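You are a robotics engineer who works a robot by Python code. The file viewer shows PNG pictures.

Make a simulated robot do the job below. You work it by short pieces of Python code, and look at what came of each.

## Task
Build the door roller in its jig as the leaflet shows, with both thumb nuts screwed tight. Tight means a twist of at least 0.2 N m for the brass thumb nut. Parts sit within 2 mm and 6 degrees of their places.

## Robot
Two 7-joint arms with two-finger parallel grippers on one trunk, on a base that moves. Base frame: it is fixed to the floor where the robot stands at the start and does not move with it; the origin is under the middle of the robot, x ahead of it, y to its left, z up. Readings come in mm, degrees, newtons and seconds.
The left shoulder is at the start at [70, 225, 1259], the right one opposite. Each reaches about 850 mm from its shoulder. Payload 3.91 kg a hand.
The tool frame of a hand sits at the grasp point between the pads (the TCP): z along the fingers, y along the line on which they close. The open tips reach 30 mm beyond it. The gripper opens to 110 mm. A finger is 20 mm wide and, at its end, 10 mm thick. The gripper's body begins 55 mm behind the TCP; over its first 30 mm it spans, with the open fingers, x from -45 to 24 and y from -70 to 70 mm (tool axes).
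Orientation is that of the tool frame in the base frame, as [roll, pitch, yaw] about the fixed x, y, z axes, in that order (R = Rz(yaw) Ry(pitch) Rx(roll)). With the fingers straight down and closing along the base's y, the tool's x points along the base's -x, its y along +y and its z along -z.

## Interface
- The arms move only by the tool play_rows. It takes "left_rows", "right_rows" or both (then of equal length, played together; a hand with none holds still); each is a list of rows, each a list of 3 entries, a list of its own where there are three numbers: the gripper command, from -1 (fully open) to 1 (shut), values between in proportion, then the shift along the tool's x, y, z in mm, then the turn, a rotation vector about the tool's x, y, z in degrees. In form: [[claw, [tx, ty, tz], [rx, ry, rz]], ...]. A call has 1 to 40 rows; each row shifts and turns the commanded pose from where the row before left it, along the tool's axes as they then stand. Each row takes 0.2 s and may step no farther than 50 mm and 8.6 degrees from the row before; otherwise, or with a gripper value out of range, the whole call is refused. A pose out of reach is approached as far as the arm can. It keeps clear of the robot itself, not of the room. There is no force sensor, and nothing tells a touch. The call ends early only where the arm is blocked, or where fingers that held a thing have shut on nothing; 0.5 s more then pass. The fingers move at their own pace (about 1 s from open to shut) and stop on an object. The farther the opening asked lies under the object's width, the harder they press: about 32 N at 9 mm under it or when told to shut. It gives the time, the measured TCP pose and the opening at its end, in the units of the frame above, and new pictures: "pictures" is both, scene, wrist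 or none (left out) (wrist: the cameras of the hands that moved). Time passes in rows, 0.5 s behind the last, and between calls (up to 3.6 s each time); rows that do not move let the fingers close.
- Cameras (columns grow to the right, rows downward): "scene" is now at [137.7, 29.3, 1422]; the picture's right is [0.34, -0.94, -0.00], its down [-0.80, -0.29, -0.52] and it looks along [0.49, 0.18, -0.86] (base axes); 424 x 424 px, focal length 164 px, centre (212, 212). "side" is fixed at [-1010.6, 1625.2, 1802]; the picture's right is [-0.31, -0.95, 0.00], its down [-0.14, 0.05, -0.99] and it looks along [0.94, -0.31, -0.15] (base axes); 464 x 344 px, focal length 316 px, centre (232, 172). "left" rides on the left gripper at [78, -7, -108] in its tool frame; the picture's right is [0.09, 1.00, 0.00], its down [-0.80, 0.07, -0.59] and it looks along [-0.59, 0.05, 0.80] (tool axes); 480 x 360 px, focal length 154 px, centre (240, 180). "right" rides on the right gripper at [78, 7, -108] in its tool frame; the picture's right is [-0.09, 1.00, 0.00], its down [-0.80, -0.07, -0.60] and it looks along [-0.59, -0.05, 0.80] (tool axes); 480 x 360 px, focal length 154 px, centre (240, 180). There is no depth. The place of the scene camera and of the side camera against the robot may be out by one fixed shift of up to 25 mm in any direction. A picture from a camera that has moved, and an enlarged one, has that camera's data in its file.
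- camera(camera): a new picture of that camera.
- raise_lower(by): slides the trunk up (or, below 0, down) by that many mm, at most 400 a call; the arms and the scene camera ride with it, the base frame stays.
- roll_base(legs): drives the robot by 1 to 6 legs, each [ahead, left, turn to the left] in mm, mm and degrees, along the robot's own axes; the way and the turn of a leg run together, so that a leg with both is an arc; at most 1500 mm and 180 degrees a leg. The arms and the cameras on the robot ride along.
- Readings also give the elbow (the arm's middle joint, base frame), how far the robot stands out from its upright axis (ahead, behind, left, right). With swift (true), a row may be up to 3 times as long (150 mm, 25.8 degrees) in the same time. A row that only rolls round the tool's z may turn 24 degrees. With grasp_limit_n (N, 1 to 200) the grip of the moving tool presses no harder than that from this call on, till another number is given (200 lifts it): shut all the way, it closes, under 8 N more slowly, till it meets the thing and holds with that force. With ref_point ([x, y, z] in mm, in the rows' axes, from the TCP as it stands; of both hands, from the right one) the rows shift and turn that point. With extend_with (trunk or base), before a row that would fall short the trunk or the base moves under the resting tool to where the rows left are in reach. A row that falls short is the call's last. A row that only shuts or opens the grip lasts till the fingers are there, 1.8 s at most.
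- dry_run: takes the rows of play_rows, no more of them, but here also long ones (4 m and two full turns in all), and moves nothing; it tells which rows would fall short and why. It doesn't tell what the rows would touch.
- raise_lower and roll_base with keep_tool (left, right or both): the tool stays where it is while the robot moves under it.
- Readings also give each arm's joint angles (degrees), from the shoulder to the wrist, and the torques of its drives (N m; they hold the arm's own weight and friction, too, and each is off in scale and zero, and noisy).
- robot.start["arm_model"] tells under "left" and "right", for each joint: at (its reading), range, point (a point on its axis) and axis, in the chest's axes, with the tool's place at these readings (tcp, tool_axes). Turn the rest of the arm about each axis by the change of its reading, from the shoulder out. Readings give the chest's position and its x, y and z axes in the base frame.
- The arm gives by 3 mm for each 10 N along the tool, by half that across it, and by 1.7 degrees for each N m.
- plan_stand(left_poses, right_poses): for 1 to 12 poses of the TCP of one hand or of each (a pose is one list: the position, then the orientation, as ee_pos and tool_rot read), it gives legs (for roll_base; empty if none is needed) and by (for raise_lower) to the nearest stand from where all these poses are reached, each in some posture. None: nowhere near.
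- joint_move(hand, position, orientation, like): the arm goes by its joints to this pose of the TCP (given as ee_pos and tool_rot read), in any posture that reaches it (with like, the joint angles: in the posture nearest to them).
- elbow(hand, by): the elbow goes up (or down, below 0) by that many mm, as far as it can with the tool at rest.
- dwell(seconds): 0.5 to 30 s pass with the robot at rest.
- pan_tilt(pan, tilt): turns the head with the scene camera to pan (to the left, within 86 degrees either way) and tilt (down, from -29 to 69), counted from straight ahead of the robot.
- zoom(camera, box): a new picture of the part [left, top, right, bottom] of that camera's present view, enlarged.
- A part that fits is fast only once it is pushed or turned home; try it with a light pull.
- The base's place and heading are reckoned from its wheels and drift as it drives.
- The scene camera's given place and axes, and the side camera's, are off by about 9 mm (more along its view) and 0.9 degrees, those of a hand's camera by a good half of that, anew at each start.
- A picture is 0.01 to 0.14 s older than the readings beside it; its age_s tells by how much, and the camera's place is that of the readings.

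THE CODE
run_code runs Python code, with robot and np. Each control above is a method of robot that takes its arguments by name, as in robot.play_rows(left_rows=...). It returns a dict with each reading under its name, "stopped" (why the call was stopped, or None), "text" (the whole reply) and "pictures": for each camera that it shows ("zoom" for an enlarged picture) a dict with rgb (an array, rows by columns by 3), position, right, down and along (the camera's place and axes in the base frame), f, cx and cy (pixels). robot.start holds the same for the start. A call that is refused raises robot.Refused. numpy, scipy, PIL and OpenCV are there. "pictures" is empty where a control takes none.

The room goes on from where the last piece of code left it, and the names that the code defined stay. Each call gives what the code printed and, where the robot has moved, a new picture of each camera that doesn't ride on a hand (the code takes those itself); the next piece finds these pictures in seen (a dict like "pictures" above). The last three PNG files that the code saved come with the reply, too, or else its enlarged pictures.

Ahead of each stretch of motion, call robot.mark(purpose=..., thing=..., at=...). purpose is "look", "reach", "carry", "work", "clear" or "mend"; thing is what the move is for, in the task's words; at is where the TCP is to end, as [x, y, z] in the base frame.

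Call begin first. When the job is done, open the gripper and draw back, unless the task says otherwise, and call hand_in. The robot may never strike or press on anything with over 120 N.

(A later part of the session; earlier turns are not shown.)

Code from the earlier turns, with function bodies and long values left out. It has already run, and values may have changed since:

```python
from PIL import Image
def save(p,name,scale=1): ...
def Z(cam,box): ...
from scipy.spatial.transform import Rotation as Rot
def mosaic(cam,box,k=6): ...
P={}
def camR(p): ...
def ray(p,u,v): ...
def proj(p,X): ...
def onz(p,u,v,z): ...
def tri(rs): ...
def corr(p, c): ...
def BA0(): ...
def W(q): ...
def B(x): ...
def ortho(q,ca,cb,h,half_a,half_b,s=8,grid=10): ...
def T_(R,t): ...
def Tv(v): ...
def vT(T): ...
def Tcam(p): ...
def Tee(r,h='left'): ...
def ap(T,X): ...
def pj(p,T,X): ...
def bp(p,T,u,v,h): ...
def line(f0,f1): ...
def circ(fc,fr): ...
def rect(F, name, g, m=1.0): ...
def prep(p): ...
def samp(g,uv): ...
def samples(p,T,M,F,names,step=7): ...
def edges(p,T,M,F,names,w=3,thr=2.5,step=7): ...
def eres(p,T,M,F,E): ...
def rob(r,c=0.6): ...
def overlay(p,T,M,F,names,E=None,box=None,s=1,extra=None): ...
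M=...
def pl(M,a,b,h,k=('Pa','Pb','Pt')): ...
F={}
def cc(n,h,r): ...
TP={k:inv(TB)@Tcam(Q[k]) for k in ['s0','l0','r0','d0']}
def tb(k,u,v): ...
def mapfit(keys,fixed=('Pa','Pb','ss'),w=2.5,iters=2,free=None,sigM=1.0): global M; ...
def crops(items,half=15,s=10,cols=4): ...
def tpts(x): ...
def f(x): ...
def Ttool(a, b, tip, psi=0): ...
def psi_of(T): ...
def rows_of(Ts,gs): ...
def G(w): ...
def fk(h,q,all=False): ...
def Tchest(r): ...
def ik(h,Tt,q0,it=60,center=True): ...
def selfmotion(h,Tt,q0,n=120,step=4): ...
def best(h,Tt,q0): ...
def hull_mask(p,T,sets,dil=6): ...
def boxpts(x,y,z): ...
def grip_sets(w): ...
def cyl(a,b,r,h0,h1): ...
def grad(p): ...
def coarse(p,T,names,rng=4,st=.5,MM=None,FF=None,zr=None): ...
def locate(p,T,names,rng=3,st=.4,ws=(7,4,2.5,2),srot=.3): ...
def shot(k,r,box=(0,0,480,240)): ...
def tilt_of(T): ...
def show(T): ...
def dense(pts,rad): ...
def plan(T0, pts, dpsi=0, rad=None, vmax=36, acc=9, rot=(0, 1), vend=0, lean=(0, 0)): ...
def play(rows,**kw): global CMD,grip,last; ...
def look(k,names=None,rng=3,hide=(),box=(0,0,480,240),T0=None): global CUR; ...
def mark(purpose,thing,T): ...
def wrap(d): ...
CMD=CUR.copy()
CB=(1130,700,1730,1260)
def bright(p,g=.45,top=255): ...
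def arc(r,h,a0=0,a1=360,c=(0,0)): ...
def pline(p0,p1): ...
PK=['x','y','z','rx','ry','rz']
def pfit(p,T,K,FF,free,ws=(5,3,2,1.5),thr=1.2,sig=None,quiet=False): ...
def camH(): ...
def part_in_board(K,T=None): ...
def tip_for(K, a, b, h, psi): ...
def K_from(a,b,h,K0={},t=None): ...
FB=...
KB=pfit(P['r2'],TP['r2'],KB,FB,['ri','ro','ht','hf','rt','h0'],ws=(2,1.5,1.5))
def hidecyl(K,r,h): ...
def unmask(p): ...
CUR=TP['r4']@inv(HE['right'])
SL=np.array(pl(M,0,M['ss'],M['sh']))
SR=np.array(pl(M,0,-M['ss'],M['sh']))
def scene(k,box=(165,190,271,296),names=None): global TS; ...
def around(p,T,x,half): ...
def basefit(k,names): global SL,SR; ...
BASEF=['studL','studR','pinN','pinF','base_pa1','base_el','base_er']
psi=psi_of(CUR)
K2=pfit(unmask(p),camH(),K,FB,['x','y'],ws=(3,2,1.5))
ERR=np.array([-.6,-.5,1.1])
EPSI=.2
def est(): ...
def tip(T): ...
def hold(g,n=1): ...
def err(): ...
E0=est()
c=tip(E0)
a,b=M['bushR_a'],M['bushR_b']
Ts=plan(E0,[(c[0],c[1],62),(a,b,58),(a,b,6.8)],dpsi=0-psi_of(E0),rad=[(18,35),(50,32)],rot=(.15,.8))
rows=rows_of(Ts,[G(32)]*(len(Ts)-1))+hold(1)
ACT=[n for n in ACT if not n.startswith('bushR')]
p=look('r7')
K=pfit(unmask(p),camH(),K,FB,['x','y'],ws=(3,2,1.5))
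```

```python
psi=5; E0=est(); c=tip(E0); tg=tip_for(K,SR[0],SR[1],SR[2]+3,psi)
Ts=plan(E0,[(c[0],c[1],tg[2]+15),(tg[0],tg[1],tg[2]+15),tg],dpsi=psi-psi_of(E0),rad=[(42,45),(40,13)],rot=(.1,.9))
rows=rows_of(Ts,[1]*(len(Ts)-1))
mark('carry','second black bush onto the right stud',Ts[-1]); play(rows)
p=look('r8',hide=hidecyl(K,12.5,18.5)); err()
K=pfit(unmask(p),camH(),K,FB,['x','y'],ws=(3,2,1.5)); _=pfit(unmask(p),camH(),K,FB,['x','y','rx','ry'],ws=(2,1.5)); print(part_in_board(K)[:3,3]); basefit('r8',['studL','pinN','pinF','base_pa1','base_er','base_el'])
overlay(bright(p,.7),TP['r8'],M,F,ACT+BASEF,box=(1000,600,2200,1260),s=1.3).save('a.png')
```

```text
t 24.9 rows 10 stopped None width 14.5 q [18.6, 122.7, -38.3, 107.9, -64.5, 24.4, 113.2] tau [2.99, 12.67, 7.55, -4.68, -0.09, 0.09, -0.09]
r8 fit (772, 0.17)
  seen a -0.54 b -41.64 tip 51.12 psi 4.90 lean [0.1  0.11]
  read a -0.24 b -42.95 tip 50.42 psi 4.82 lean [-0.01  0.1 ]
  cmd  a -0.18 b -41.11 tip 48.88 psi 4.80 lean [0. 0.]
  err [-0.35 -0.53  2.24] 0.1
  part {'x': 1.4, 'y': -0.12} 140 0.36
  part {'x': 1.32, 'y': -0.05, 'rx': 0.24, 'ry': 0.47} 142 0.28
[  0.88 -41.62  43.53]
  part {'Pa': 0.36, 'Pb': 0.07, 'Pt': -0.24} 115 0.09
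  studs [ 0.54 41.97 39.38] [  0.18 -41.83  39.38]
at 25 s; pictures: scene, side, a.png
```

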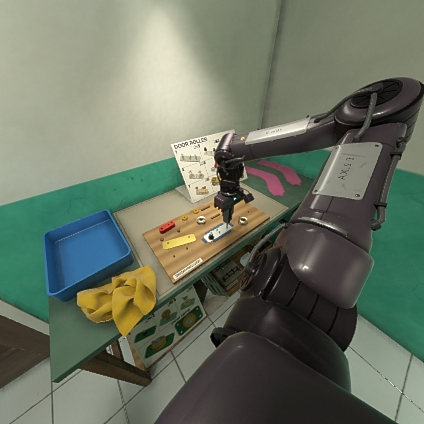

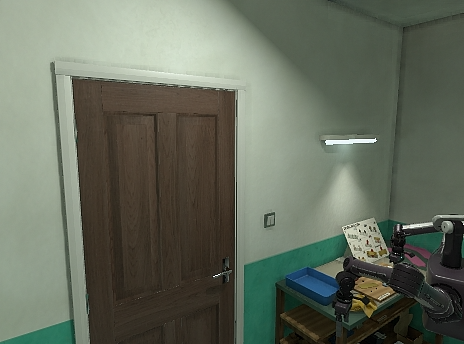

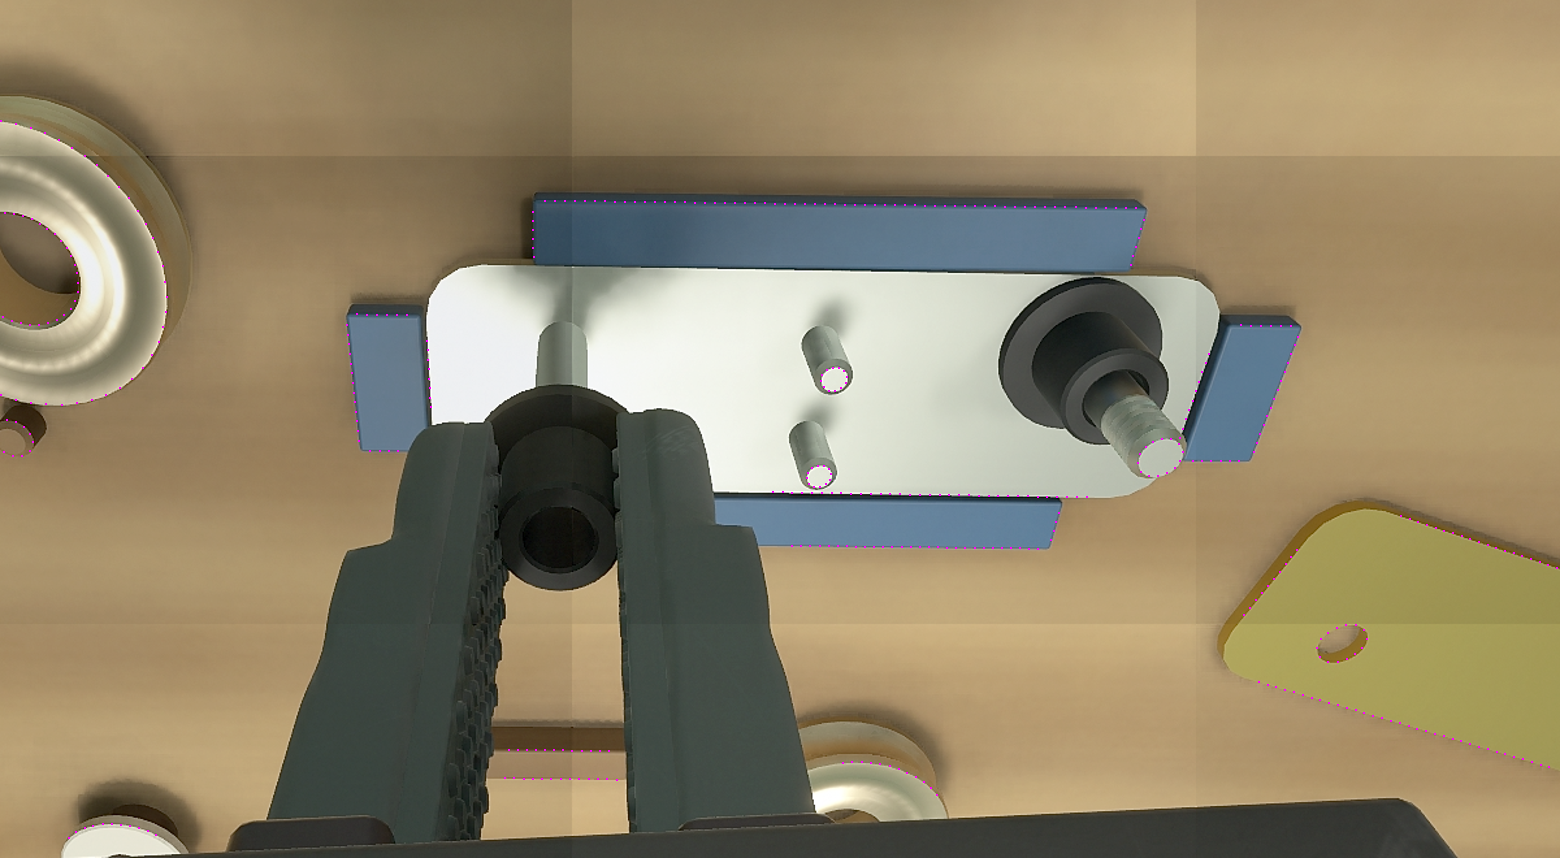

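```python
def insert(K,a,b,h_entry,h_seat,psi=None,vmax=7,acc=2,g=1):
    E0=est(); ps=psi_of(E0) if psi is None else psi
    Ts=plan(E0,[tip_for(K,a,b,h_entry,ps),tip_for(K,a,b,h_seat,ps)],dpsi=wrap(ps-psi_of(E0)),rad=[(1,1)],vmax=vmax,acc=acc,rot=(0,.1))
    return Ts,rows_of(Ts,[g]*(len(Ts)-1))
ERR=np.array([-.65,-.55,1.3]); EPSI=.1
Ts,rows=insert(K,SR[0],SR[1],SR[2]+2,2.6)
mark('carry','second black bush onto the right stud',Ts[-1]); play(rows)
p=look('r9',hide=hidecyl(K,12.5,18.5)); err()
K2=pfit(unmask(p),camH(),K,FB,['x','y'],ws=(3,2,1.5)); print(part_in_board(K2)[:3,3]); basefit('r9',BASEF)
overlay(bright(p,.7),TP['r9'],M,F,ACT+BASEF,box=(1000,600,2200,1260),s=1.3).save('a.png')
```

```text
t 27.0 rows 9 stopped None width 14.5 q [17.5, 118.7, -41.6, 107.8, -61.1, 19.5, 114.0] tau [3.9, 13.04, 6.9, -2.54, 0.08, 0.4, -0.01]
r9 fit (662, 0.18)
  seen a -1.30 b -40.83 tip 11.17 psi 4.88 lean [ 0.09 -0.06]
  read a -1.02 b -41.81 tip 10.02 psi 4.82 lean [-0.  0.]
  cmd  a -0.57 b -41.27 tip 8.90 psi 4.80 lean [0. 0.]
  err [-0.73  0.44  2.27] 0.08
  part {'x': 1.41, 'y': 0.02} 134 0.48
[  0.11 -40.7    3.58]
  part {'Pa': -0.06, 'Pb': 0.54, 'Pt': -0.64} 114 0.11
  studs [ 0.41 42.44 39.38] [ -0.53 -41.36  39.38]
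at 27 s; pictures: scene, side, a.png
```

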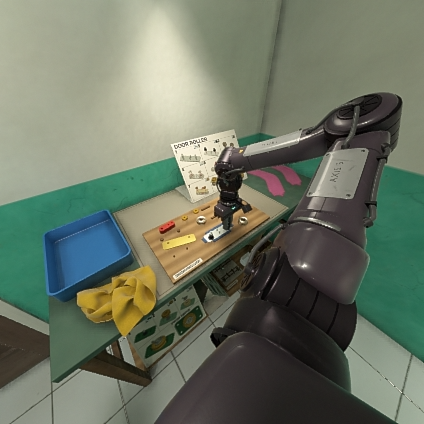

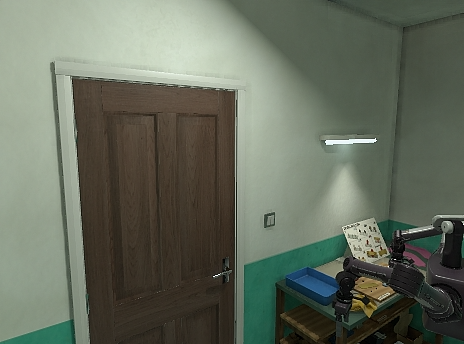

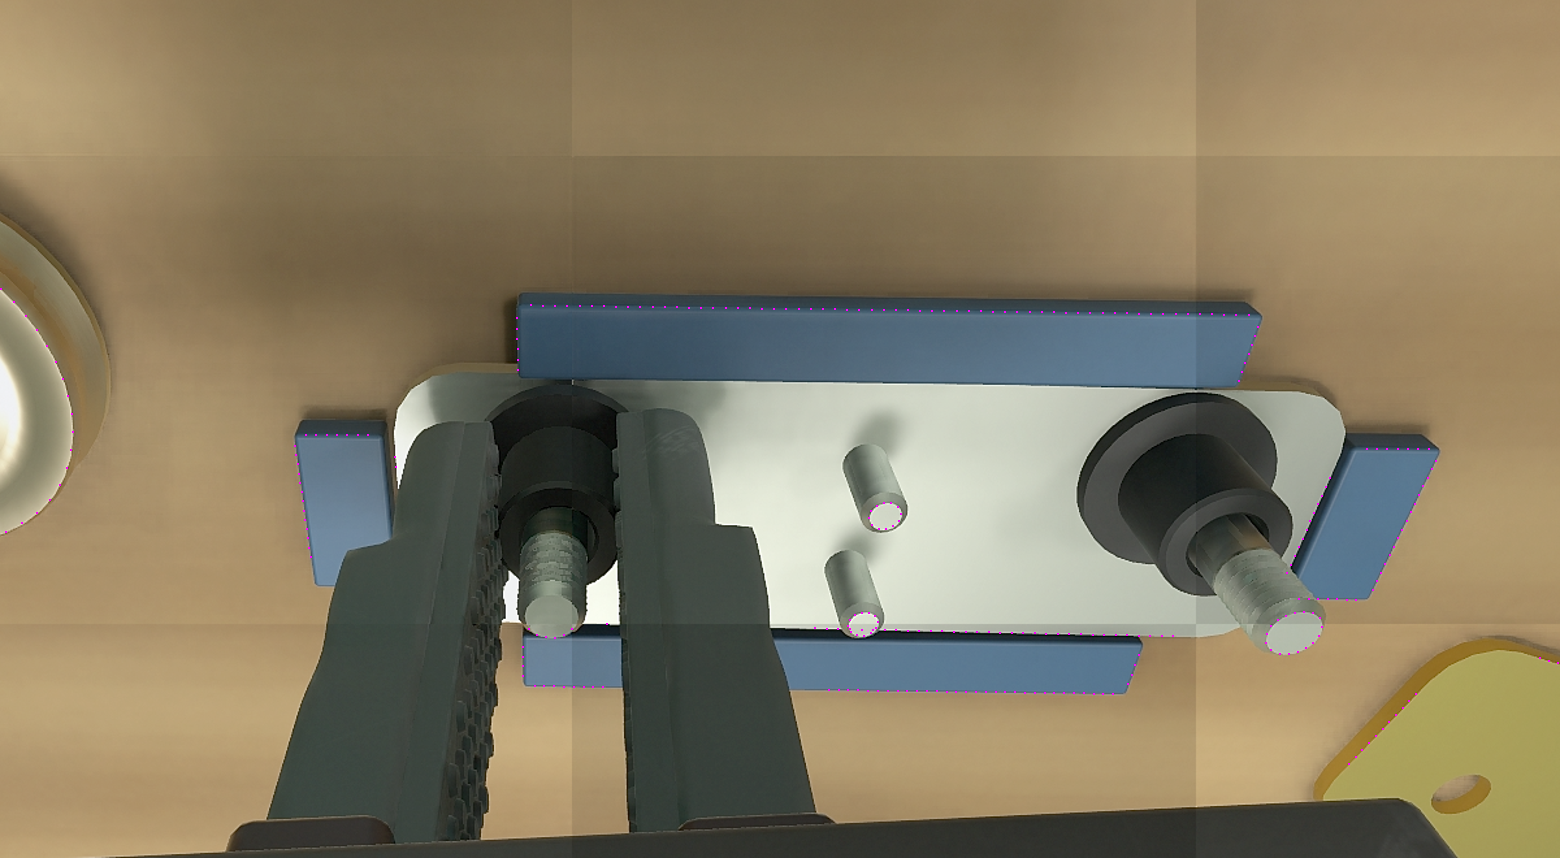

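```python
mark('clear','second black bush',CUR); play(hold(G(27)))
ERR=np.array([-.7,-.2,1.7]); EPSI=0
E0=est(); c=tip(E0); a,b=M['whN_a'],M['whN_b']
Ts=plan(E0,[(c[0],c[1],60),(a,b,56),(a,b,1.8)],dpsi=5-psi_of(E0),rad=[(17,30),(40,34)],rot=(.15,.8),acc=7)
rows=rows_of(Ts,[G(27)]*2+[G(58)]*(len(Ts)-3))+hold(1); print(robot.dry_run(right_rows=rows)['text'])
mark('reach','first wheel',Ts[-1]); play(rows)
ACT=[n for n in ACT if not n.startswith('whN')]
p=look('r10'); err(); basefit('r10',BASEF)
FW=dict(i=arc('ri','hi'),o=arc('ro','ho'))
KW=dict(ri=8.7,hi=14.4,ro=21.6,ho=14.4,x=M['whF_a'],y=M['whF_b'],z=0,rx=0,ry=0,rz=20)
KW=pfit(P['r1'],TP['r1'],KW,FW,['ri','ro','x','y'],ws=(3,2,1.5)); print(M['whF_a'],M['whF_b'],M['whh'],M['whh2'])
K=K_from(a,b,0,KW); print({n:round(float(K[n]),2) for n in PK}); K['y']=0
K=pfit(unmask(p),camH(),K,FW,['x','y'],ws=(5,3,2)); _=pfit(unmask(p),camH(),K,FW,['x','y','z','rx','ry'],ws=(2,1.5))
overlay(bright(p,.8),camH(),K,FW,list(FW),box=CB,s=2).save('a.png')
```

```text
t 27.8 rows 1 stopped None width 27.3 q [17.5, 118.7, -41.7, 107.8, -61.0, 19.6, 114.0] tau [3.89, 13.67, 6.95, -4.19, 0.04, 0.11, -0.12]
every row is in reach
t 31.7 rows 11 stopped None width 42.8 q [20.9, 120.1, -53.6, 98.3, -56.5, 23.6, 102.1] tau [2.8, 13.34, 7.15, -4.15, 0.09, 0.03, -0.1]
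r10 fit (371, 0.16)
  seen a -14.58 b -121.32 tip 1.85 psi 4.83 lean [0.25 0.05]
  read a -13.57 b -121.53 tip 1.12 psi 4.72 lean [0.19 0.12]
  cmd  a -14.08 b -122.19 tip 0.10 psi 5.00 lean [0. 0.]
  err [-0.5   0.87  1.75] -0.17
  part {'Pa': -0.04, 'Pb': 0.47, 'Pt': -0.65} 145 0.1
  studs [ 0.43 42.37 39.38] [ -0.52 -41.42  39.38]
  part {'ri': 8.91, 'ro': 21.55, 'x': 102.94, 'y': 16.55} 120 0.08
102.93298443468262 16.559909158799343 13.845717186766693 14.353896823636964
{'x': -0.3, 'y': -1.05, 'z': -1.84, 'rx': 0.0, 'ry': 0.0, 'rz': 0.0}
  part {'x': -0.04, 'y': -0.03} 99 0.22
  part {'x': -0.2, 'y': -0.03, 'z': -1.6, 'rx': -0.05, 'ry': 0.01} 99 0.15
at 32 s; pictures: scene, side, a.png
```

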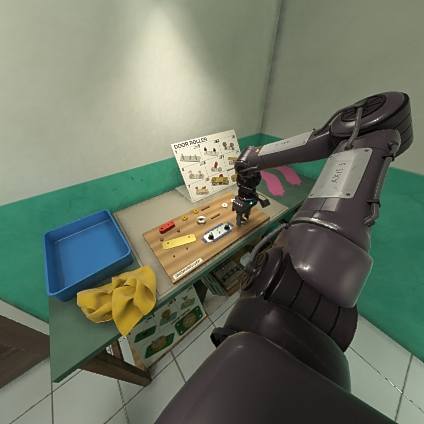

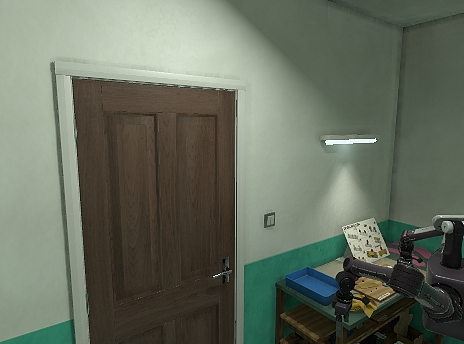

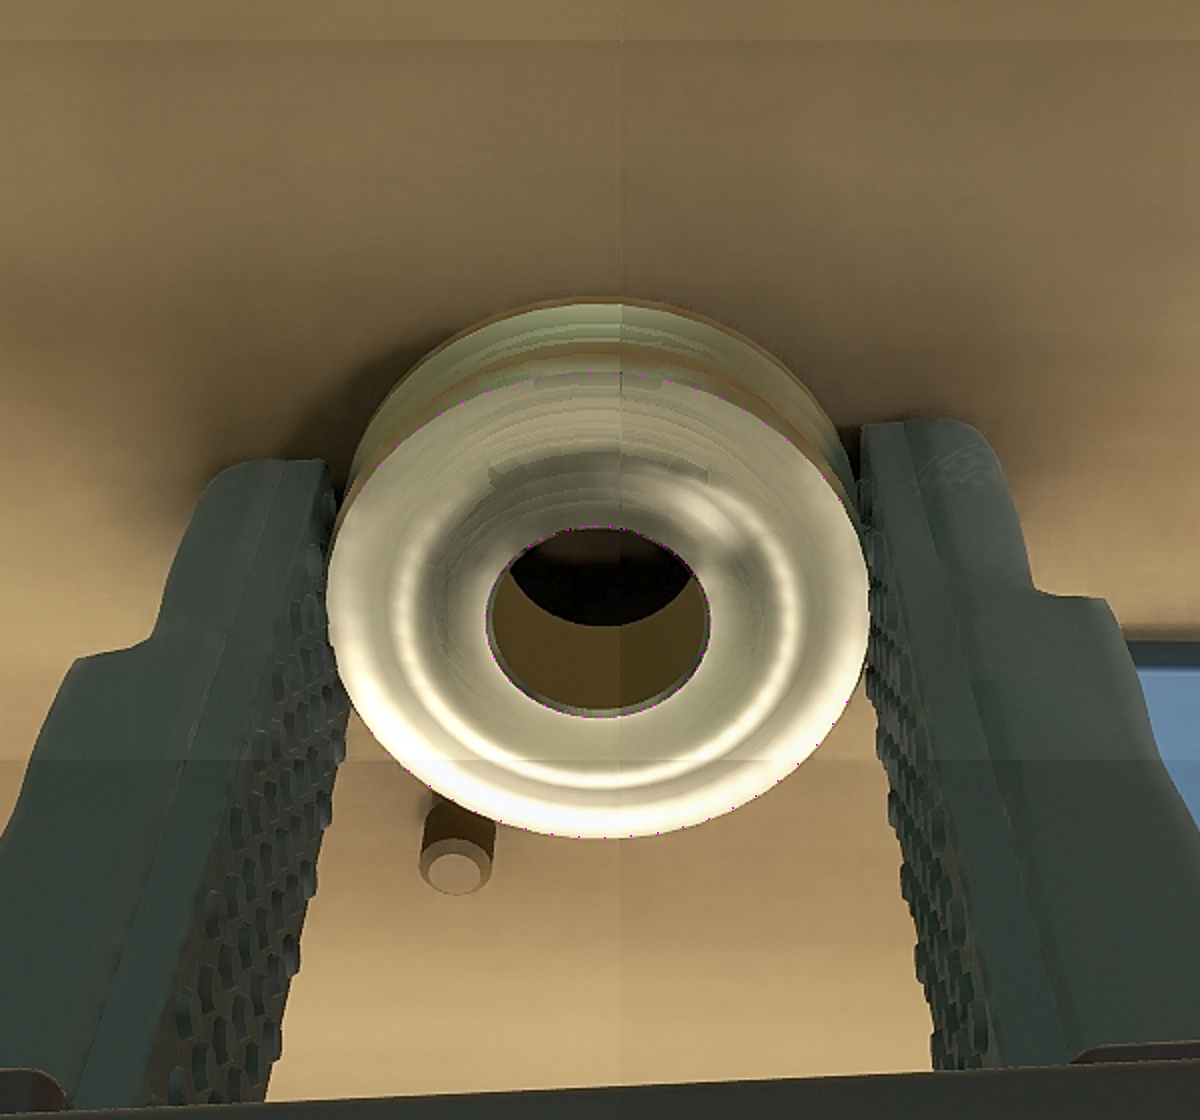

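```python
K['z']=-1.7;K['x']=-.12
def bush_at(k,a,b,z=3.0):
    T=TP[k]; az=np.degrees(np.arctan2(b-T[1,3],a-T[0,3]))
    return pfit(P[k],T,{**KB,'x':a,'y':b,'z':z,'rz':az,'rx':0,'ry':0},FB,['x','y','z'],ws=(4,3,2,1.5),sig=dict(z=.3))
Kb=bush_at('r10',0,-41); Kl=bush_at('r9',.8,42.2)
tx,ty=(Kb['x']+SR[0])/2,(Kb['y']+SR[1])/2
psi=5; ERR=np.array([-.6,0,1.9]); E0=est(); c=tip(E0); tg=tip_for(K,tx,ty,24,psi)
Ts=plan(E0,[(c[0],c[1],60),(tg[0],tg[1],60),tg],dpsi=psi-psi_of(E0),rad=[(35,36),(30,15)],rot=(.1,.9),vmax=24,acc=6)
mark('carry','first wheel onto the right bush',Ts[-1]); play(rows_of(Ts,[1]*(len(Ts)-1)))
p=look('r11',hide=hidecyl(K,22,14.5)); err()
K=pfit(unmask(p),camH(),K,FW,['x','y'],ws=(3,2,1.5)); _=pfit(unmask(p),camH(),K,FW,['x','y','z','rx','ry'],ws=(2,1.5)); print(part_in_board(K)[:3,3]); basefit('r11',BASEF)
overlay(bright(p,.8),TP['r11'],M,F,ACT+BASEF,box=(1000,600,2200,1260),s=1.3).save('a.png')
```

```text
part {'x': -0.29, 'y': -41.38, 'z': 2.53} 162 0.19
  part {'x': 0.48, 'y': 42.89, 'z': 2.43} 162 0.16
t 34.4 rows 11 stopped None width 42.8 q [18.5, 119.6, -40.5, 107.7, -62.9, 21.0, 113.3] tau [4.27, 13.64, 7.92, -4.1, 0.0, 0.05, -0.12]
r11 fit (546, 0.16)
  seen a -0.43 b -40.90 tip 24.59 psi 5.11 lean [0.1  0.06]
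  read a 1.14 b -42.81 tip 24.32 psi 5.12 lean [-0.02  0.2 ]
  cmd  a 0.32 b -41.36 tip 23.80 psi 5.00 lean [0. 0.]
  err [-0.74  0.46  0.79] 0.11
  part {'x': -0.15, 'y': -0.02} 98 0.21
  part {'x': -0.25, 'y': -0.02, 'z': -1.58, 'rx': -0.03, 'ry': 0.09} 98 0.2
[ -0.57 -40.94  22.89]
  part {'Pa': -0.07, 'Pb': 0.53, 'Pt': -0.67} 71 0.05
  studs [ 0.42 42.43 39.38] [ -0.56 -41.37  39.38]
at 34 s; pictures: scene, side, a.png
```

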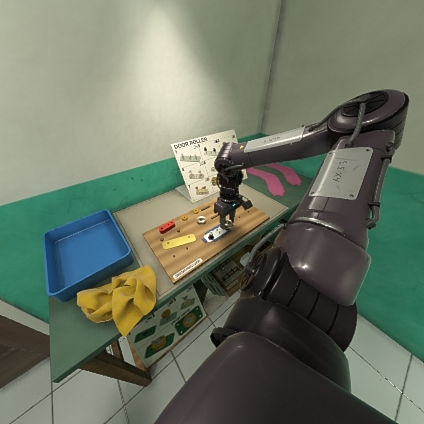

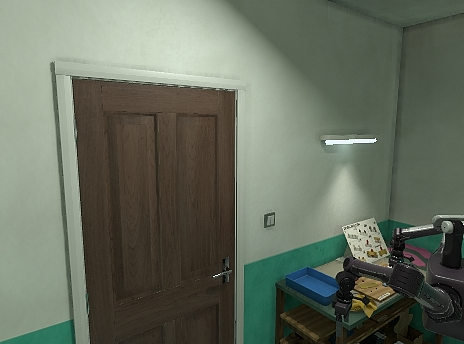

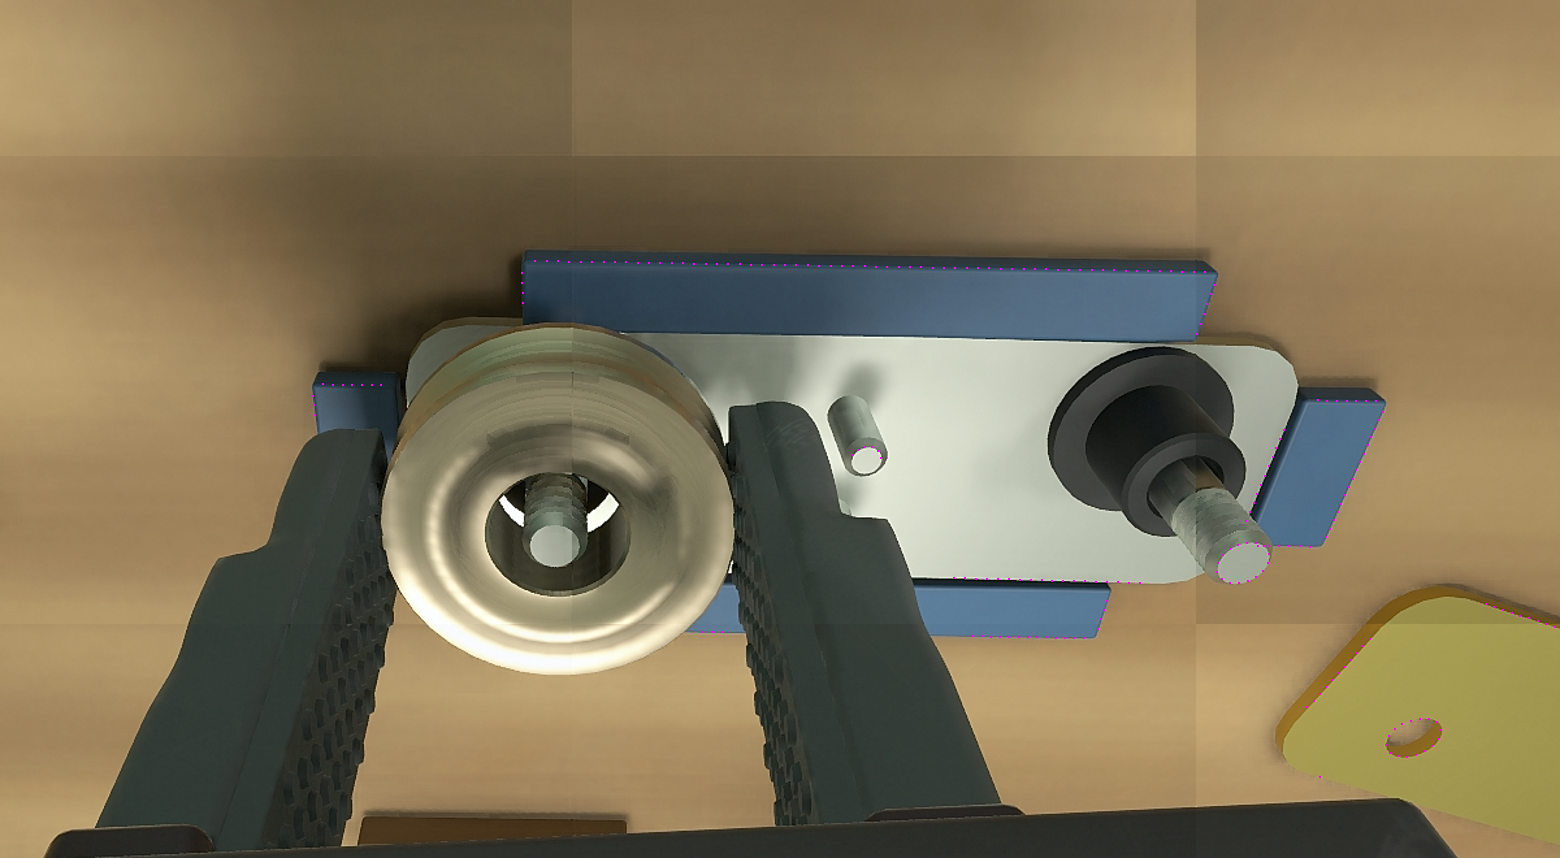

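```python
ERR=np.array([-.7,.35,1.2])
Ts,rows=insert(K,-.35,-41.38,22.5,5.2,vmax=6)
mark('carry','first wheel onto the right bush',Ts[-1]); play(rows)
p=look('r12',hide=hidecyl(K,22,14.5)); err()
K2=pfit(unmask(p),camH(),K,FW,['x','y','z','rx','ry'],ws=(3,2,1.5)); print(part_in_board(K2)[:3,3]); basefit('r12',BASEF)
overlay(bright(p,.8),TP['r12'],M,F,ACT+BASEF,box=(1000,600,2200,1260),s=1.3).save('a.png')
```

```text
t 35.6 rows 6 stopped None width 42.8 q [17.8, 117.8, -41.8, 107.2, -61.4, 19.1, 113.4] tau [3.59, 13.44, 6.44, -3.14, -0.04, -0.05, 0.0]
r12 fit (526, 0.17)
  seen a -0.14 b -41.19 tip 7.49 psi 5.13 lean [0.11 0.03]
  read a -0.24 b -41.53 tip 6.72 psi 5.12 lean [-0.02  0.2 ]
  cmd  a 0.50 b -41.69 tip 5.70 psi 5.00 lean [0. 0.]
  err [-0.64  0.5   1.79] 0.13
  part {'x': -0.15, 'y': 0.03, 'z': -1.63, 'rx': 0.17, 'ry': -0.18} 97 0.14
[ -0.29 -41.17   5.85]
  part {'Pa': -0.04, 'Pb': 0.5, 'Pt': -0.59} 67 0.09
  studs [ 0.39 42.4  39.38] [ -0.48 -41.39  39.38]
at 36 s; pictures: scene, side, a.png
```

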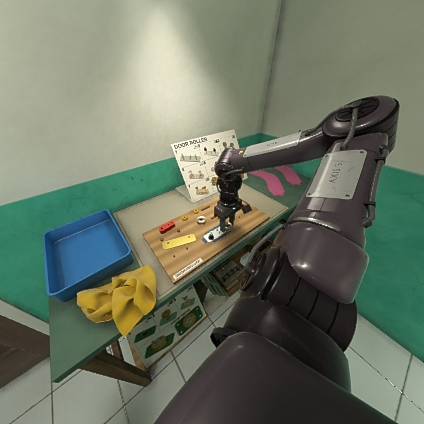

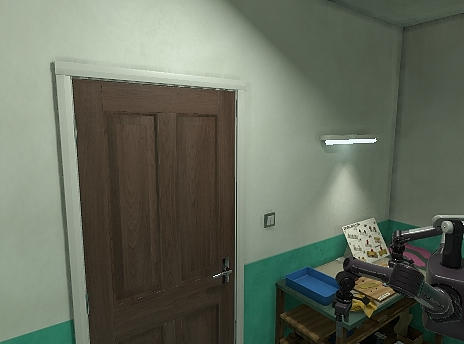

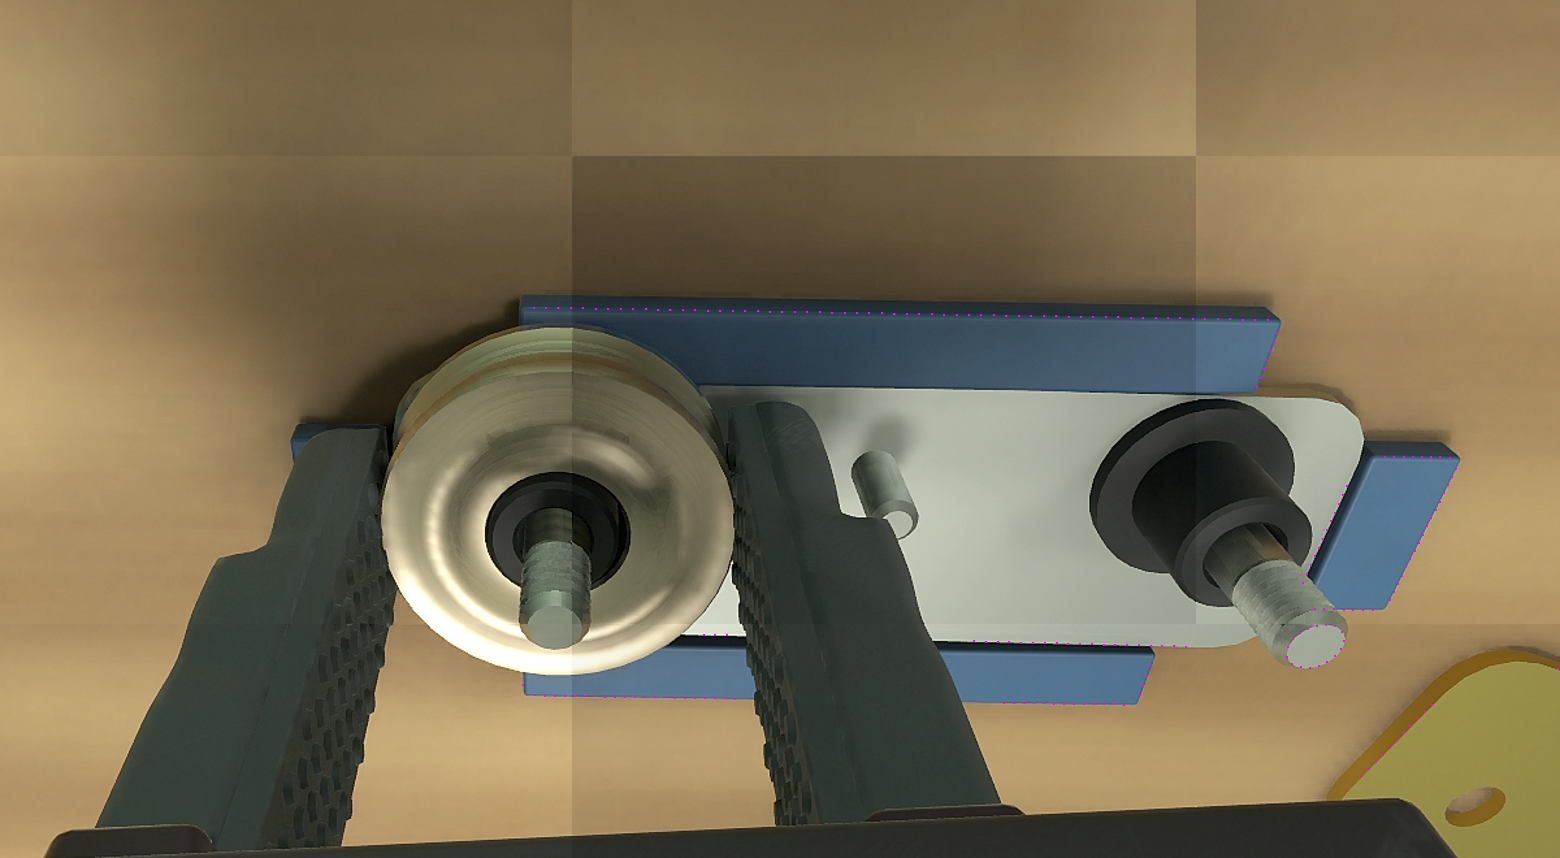

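```python
mark('clear','first wheel',CUR); play(hold(G(51)))
ERR=np.array([-.6,.2,1.4])
E0=est(); c=tip(E0); a,b=M['whF_a'],M['whF_b']
Ts=plan(E0,[(c[0],c[1],60),(a,b,56),(a,b,1.8)],dpsi=5-psi_of(E0),rad=[(17,30),(50,34)],rot=(.15,.8),acc=7)
rows=rows_of(Ts,[G(51)]*4+[G(56)]*(len(Ts)-5))+hold(1); print(robot.dry_run(right_rows=rows)['text'])
mark('reach','second wheel',Ts[-1]); play(rows)
ACT=[n for n in ACT if not n.startswith('whF')]
p=look('r13'); err(); basefit('r13',BASEF)
K=K_from(a,b,0,KW); print({n:round(float(K[n]),2) for n in PK}); K['y']=0
K=pfit(unmask(p),camH(),K,FW,['x','y'],ws=(5,3,2)); _=pfit(unmask(p),camH(),K,FW,['x','y','z','rx','ry'],ws=(2,1.5))
overlay(bright(p,.8),camH(),K,FW,list(FW),box=(700,0,2200,1260),s=1).save('a.png')
```

```text
t 36.5 rows 1 stopped None width 50.5 q [17.7, 117.8, -41.9, 107.1, -61.3, 19.0, 113.3] tau [3.77, 12.89, 7.34, -3.61, 0.06, 0.01, -0.07]
every row is in reach
t 40.6 rows 12 stopped None width 43.3 q [-28.0, 117.3, 2.8, 90.2, -61.5, 23.8, 119.5] tau [8.89, 11.78, 6.83, -4.65, -0.11, -0.13, -0.1]
r13 fit (893, 0.3)
  seen a 102.22 b 17.62 tip 2.22 psi 5.13 lean [0.09 0.07]
  read a 103.25 b 17.09 tip 1.42 psi 5.12 lean [-0.02  0.2 ]
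  cmd  a 103.53 b 16.36 tip 0.40 psi 5.00 lean [0. 0.]
  err [-1.31  1.26  1.82] 0.13
  part {'Pa': -0.01, 'Pb': 0.56, 'Pt': -0.66} 254 0.18
  studs [ 0.47 42.45 39.38] [ -0.49 -41.34  39.38]
{'x': 0.61, 'y': -1.12, 'z': -2.22, 'rx': 0.0, 'ry': 0.0, 'rz': 0.0}
  part {'x': 0.38, 'y': 0.04} 100 0.23
  part {'x': 0.24, 'y': -0.06, 'z': -2.14, 'rx': -0.43, 'ry': 0.41} 99 0.17
at 41 s; pictures: scene, side, a.png
```

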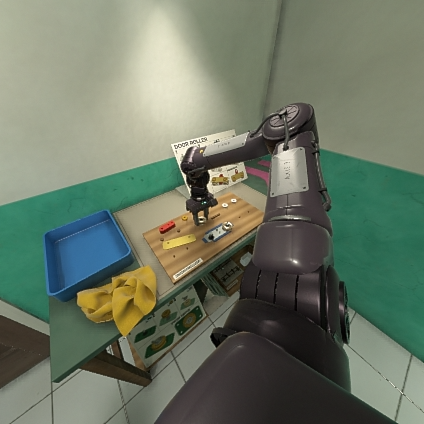

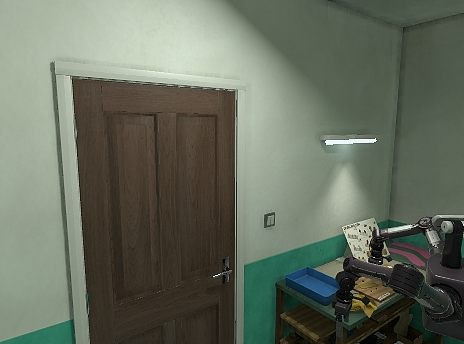

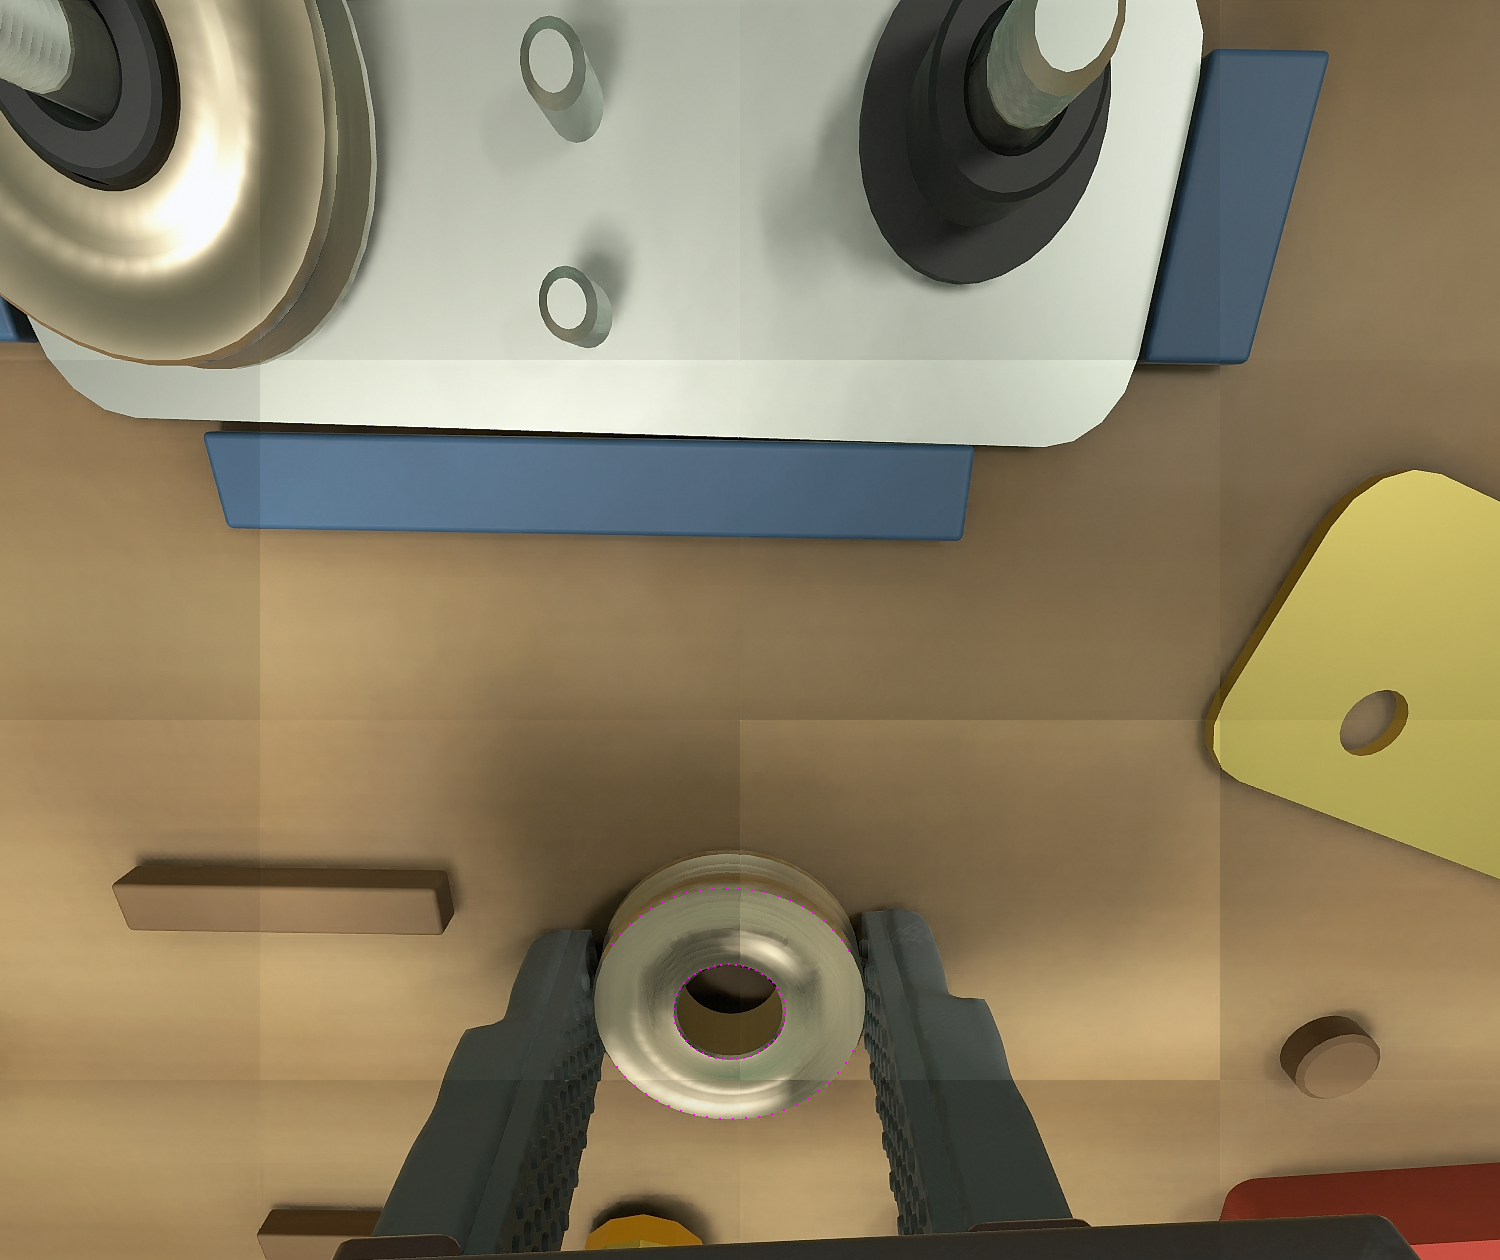

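```python
psi=5; ERR=np.array([-.6,-.1,1.0]); E0=est(); c=tip(E0); tg=tip_for(K,.46,42.75,24,psi)
Ts=plan(E0,[(c[0],c[1],60),(tg[0],tg[1],60),tg],dpsi=psi-psi_of(E0),rad=[(40,45),(30,15)],rot=(.1,.9),vmax=26,acc=6)
mark('carry','second wheel onto the left bush',Ts[-1]); play(rows_of(Ts,[1]*(len(Ts)-1)))
p=look('r14',hide=hidecyl(K,22,14.5)); err()
K=pfit(unmask(p),camH(),K,FW,['x','y'],ws=(3,2,1.5)); _=pfit(unmask(p),camH(),K,FW,['x','y','z','rx','ry'],ws=(2,1.5)); print(part_in_board(K)[:3,3]); basefit('r14',BASEF)
overlay(bright(p,.8),TP['r14'],M,F,ACT+BASEF,box=(700,600,1900,1260),s=1.3).save('a.png')
```

```text
t 43.1 rows 11 stopped None width 43.3 q [11.1, 116.6, -25.8, 116.6, -66.2, 17.3, 127.3] tau [4.98, 11.94, 7.68, -3.5, 0.0, -0.06, -0.05]
r14 fit (570, 0.15)
  seen a -0.83 b 42.03 tip 26.63 psi 5.12 lean [0.1  0.01]
  read a -1.44 b 40.47 tip 26.62 psi 5.12 lean [-0.01  0.1 ]
  cmd  a 0.69 b 42.78 tip 25.22 psi 5.00 lean [0. 0.]
  err [-1.51 -0.75  1.42] 0.12
  part {'x': 0.37, 'y': 0.02} 100 0.2
  part {'x': 0.25, 'y': -0.14, 'z': -2.21, 'rx': -0.63, 'ry': 0.47} 99 0.23
[-0.46 42.08 24.42]
  part {'Pa': -0.04, 'Pb': 0.55, 'Pt': -0.61} 55 0.14
  studs [ 0.41 42.45 39.38] [ -0.48 -41.35  39.38]
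at 43 s; pictures: scene, side, a.png
```

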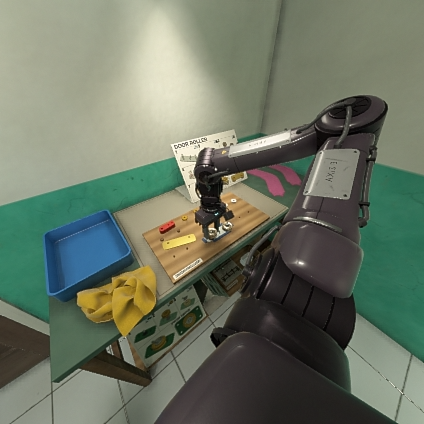

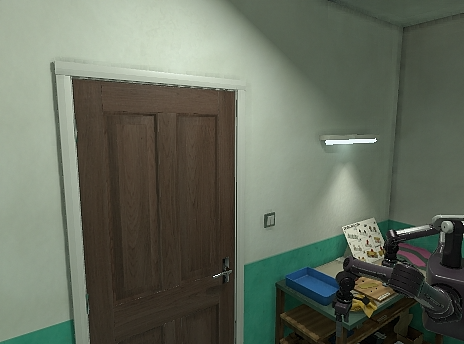

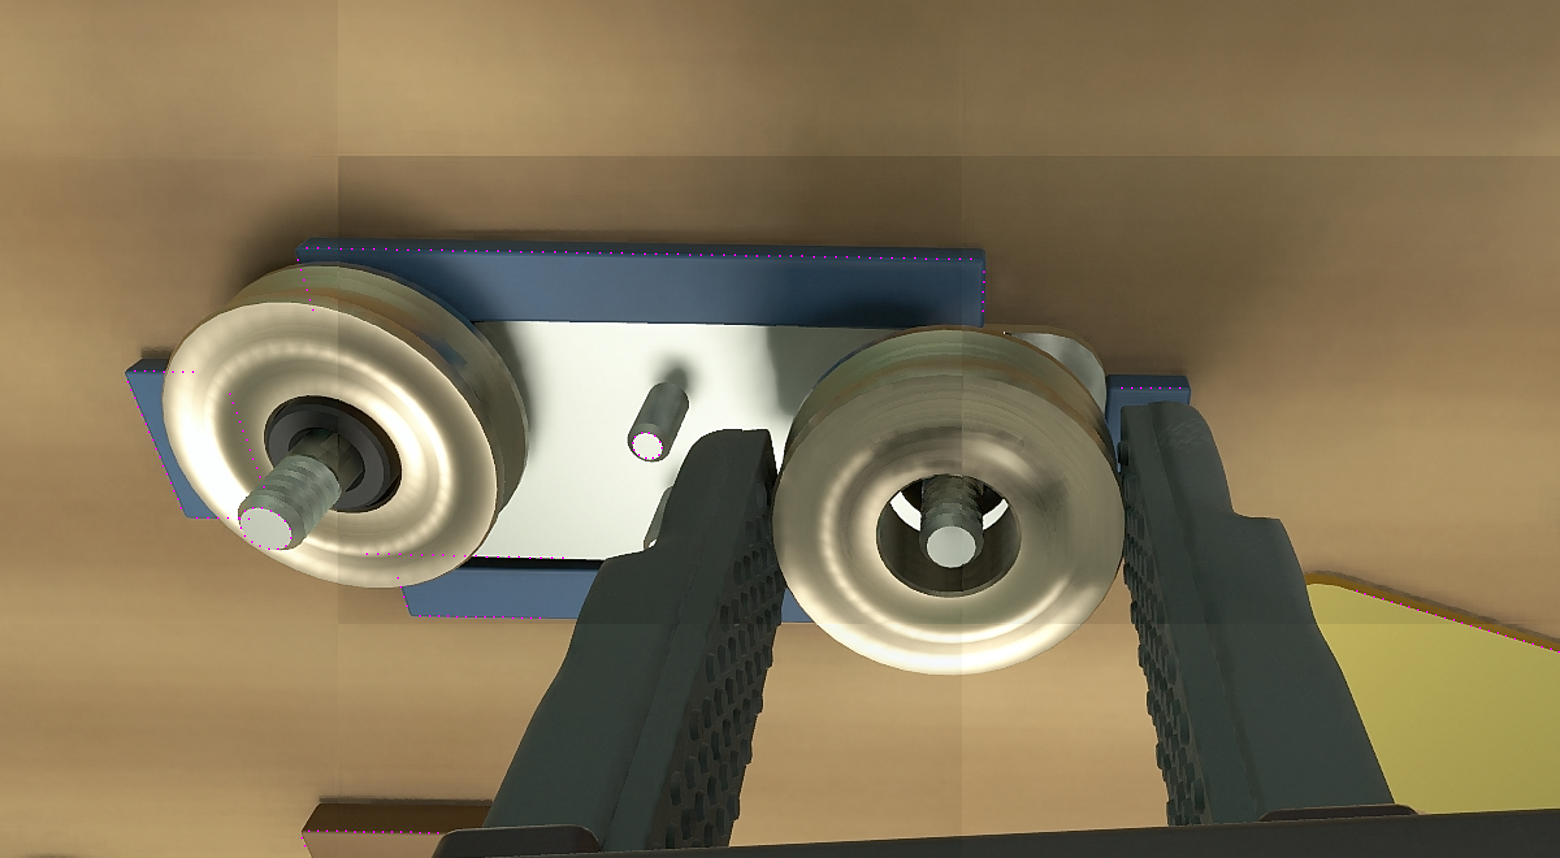

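```python
ERR=np.array([-1.1,-.65,1.2])
Ts,rows=insert(K,.45,42.75,23.2,5.3,vmax=6)
mark('carry','second wheel onto the left bush',Ts[-1]); play(rows)
p=look('r15',hide=hidecyl(K,22,14.5)); err()
K2=pfit(unmask(p),camH(),K,FW,['x','y','z','rx','ry'],ws=(3,2,1.5)); print(part_in_board(K2)[:3,3]); basefit('r15',BASEF)
overlay(bright(p,.8),TP['r15'],M,F,ACT+BASEF,box=(700,600,1900,1260),s=1.3).save('a.png')
# washers, from pictures already taken
ims=[overlay(bright(P[k],.7),TP[k],M,F,['w1_i','w1_o'],box=around(P[k],TP[k],(M['w1_a'],M['w1_b'],10),h),s=380/h) for k,h in (('r1',120),('r13',110))]
o=Image.new('RGB',(1530,760)); [o.paste(im,(765*i,0)) for i,im in enumerate(ims)]; o.save('b.png')
```

```text
t 44.5 rows 6 stopped None width 43.3 q [9.2, 114.4, -26.3, 115.8, -65.0, 14.8, 127.1] tau [5.39, 12.97, 7.21, -2.98, 0.0, 0.11, -0.11]
r15 fit (571, 0.15)
  seen a 0.64 b 42.21 tip 8.10 psi 5.11 lean [0.08 0.  ]
  read a 1.31 b 40.86 tip 7.92 psi 5.12 lean [-0.01  0.1 ]
  cmd  a 1.18 b 43.35 tip 6.32 psi 5.00 lean [0. 0.]
  err [-0.55 -1.14  1.78] 0.11
  part {'x': 0.41, 'y': -0.11, 'z': -2.36, 'rx': -0.52, 'ry': 0.16} 93 0.14
[ 1.06 42.14  5.74]
  part {'Pa': -0.04, 'Pb': 0.57, 'Pt': -0.64} 52 0.12
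  studs [ 0.43 42.46 39.38] [ -0.51 -41.33  39.38]
at 44 s; pictures: scene, side, a.png, b.png
```

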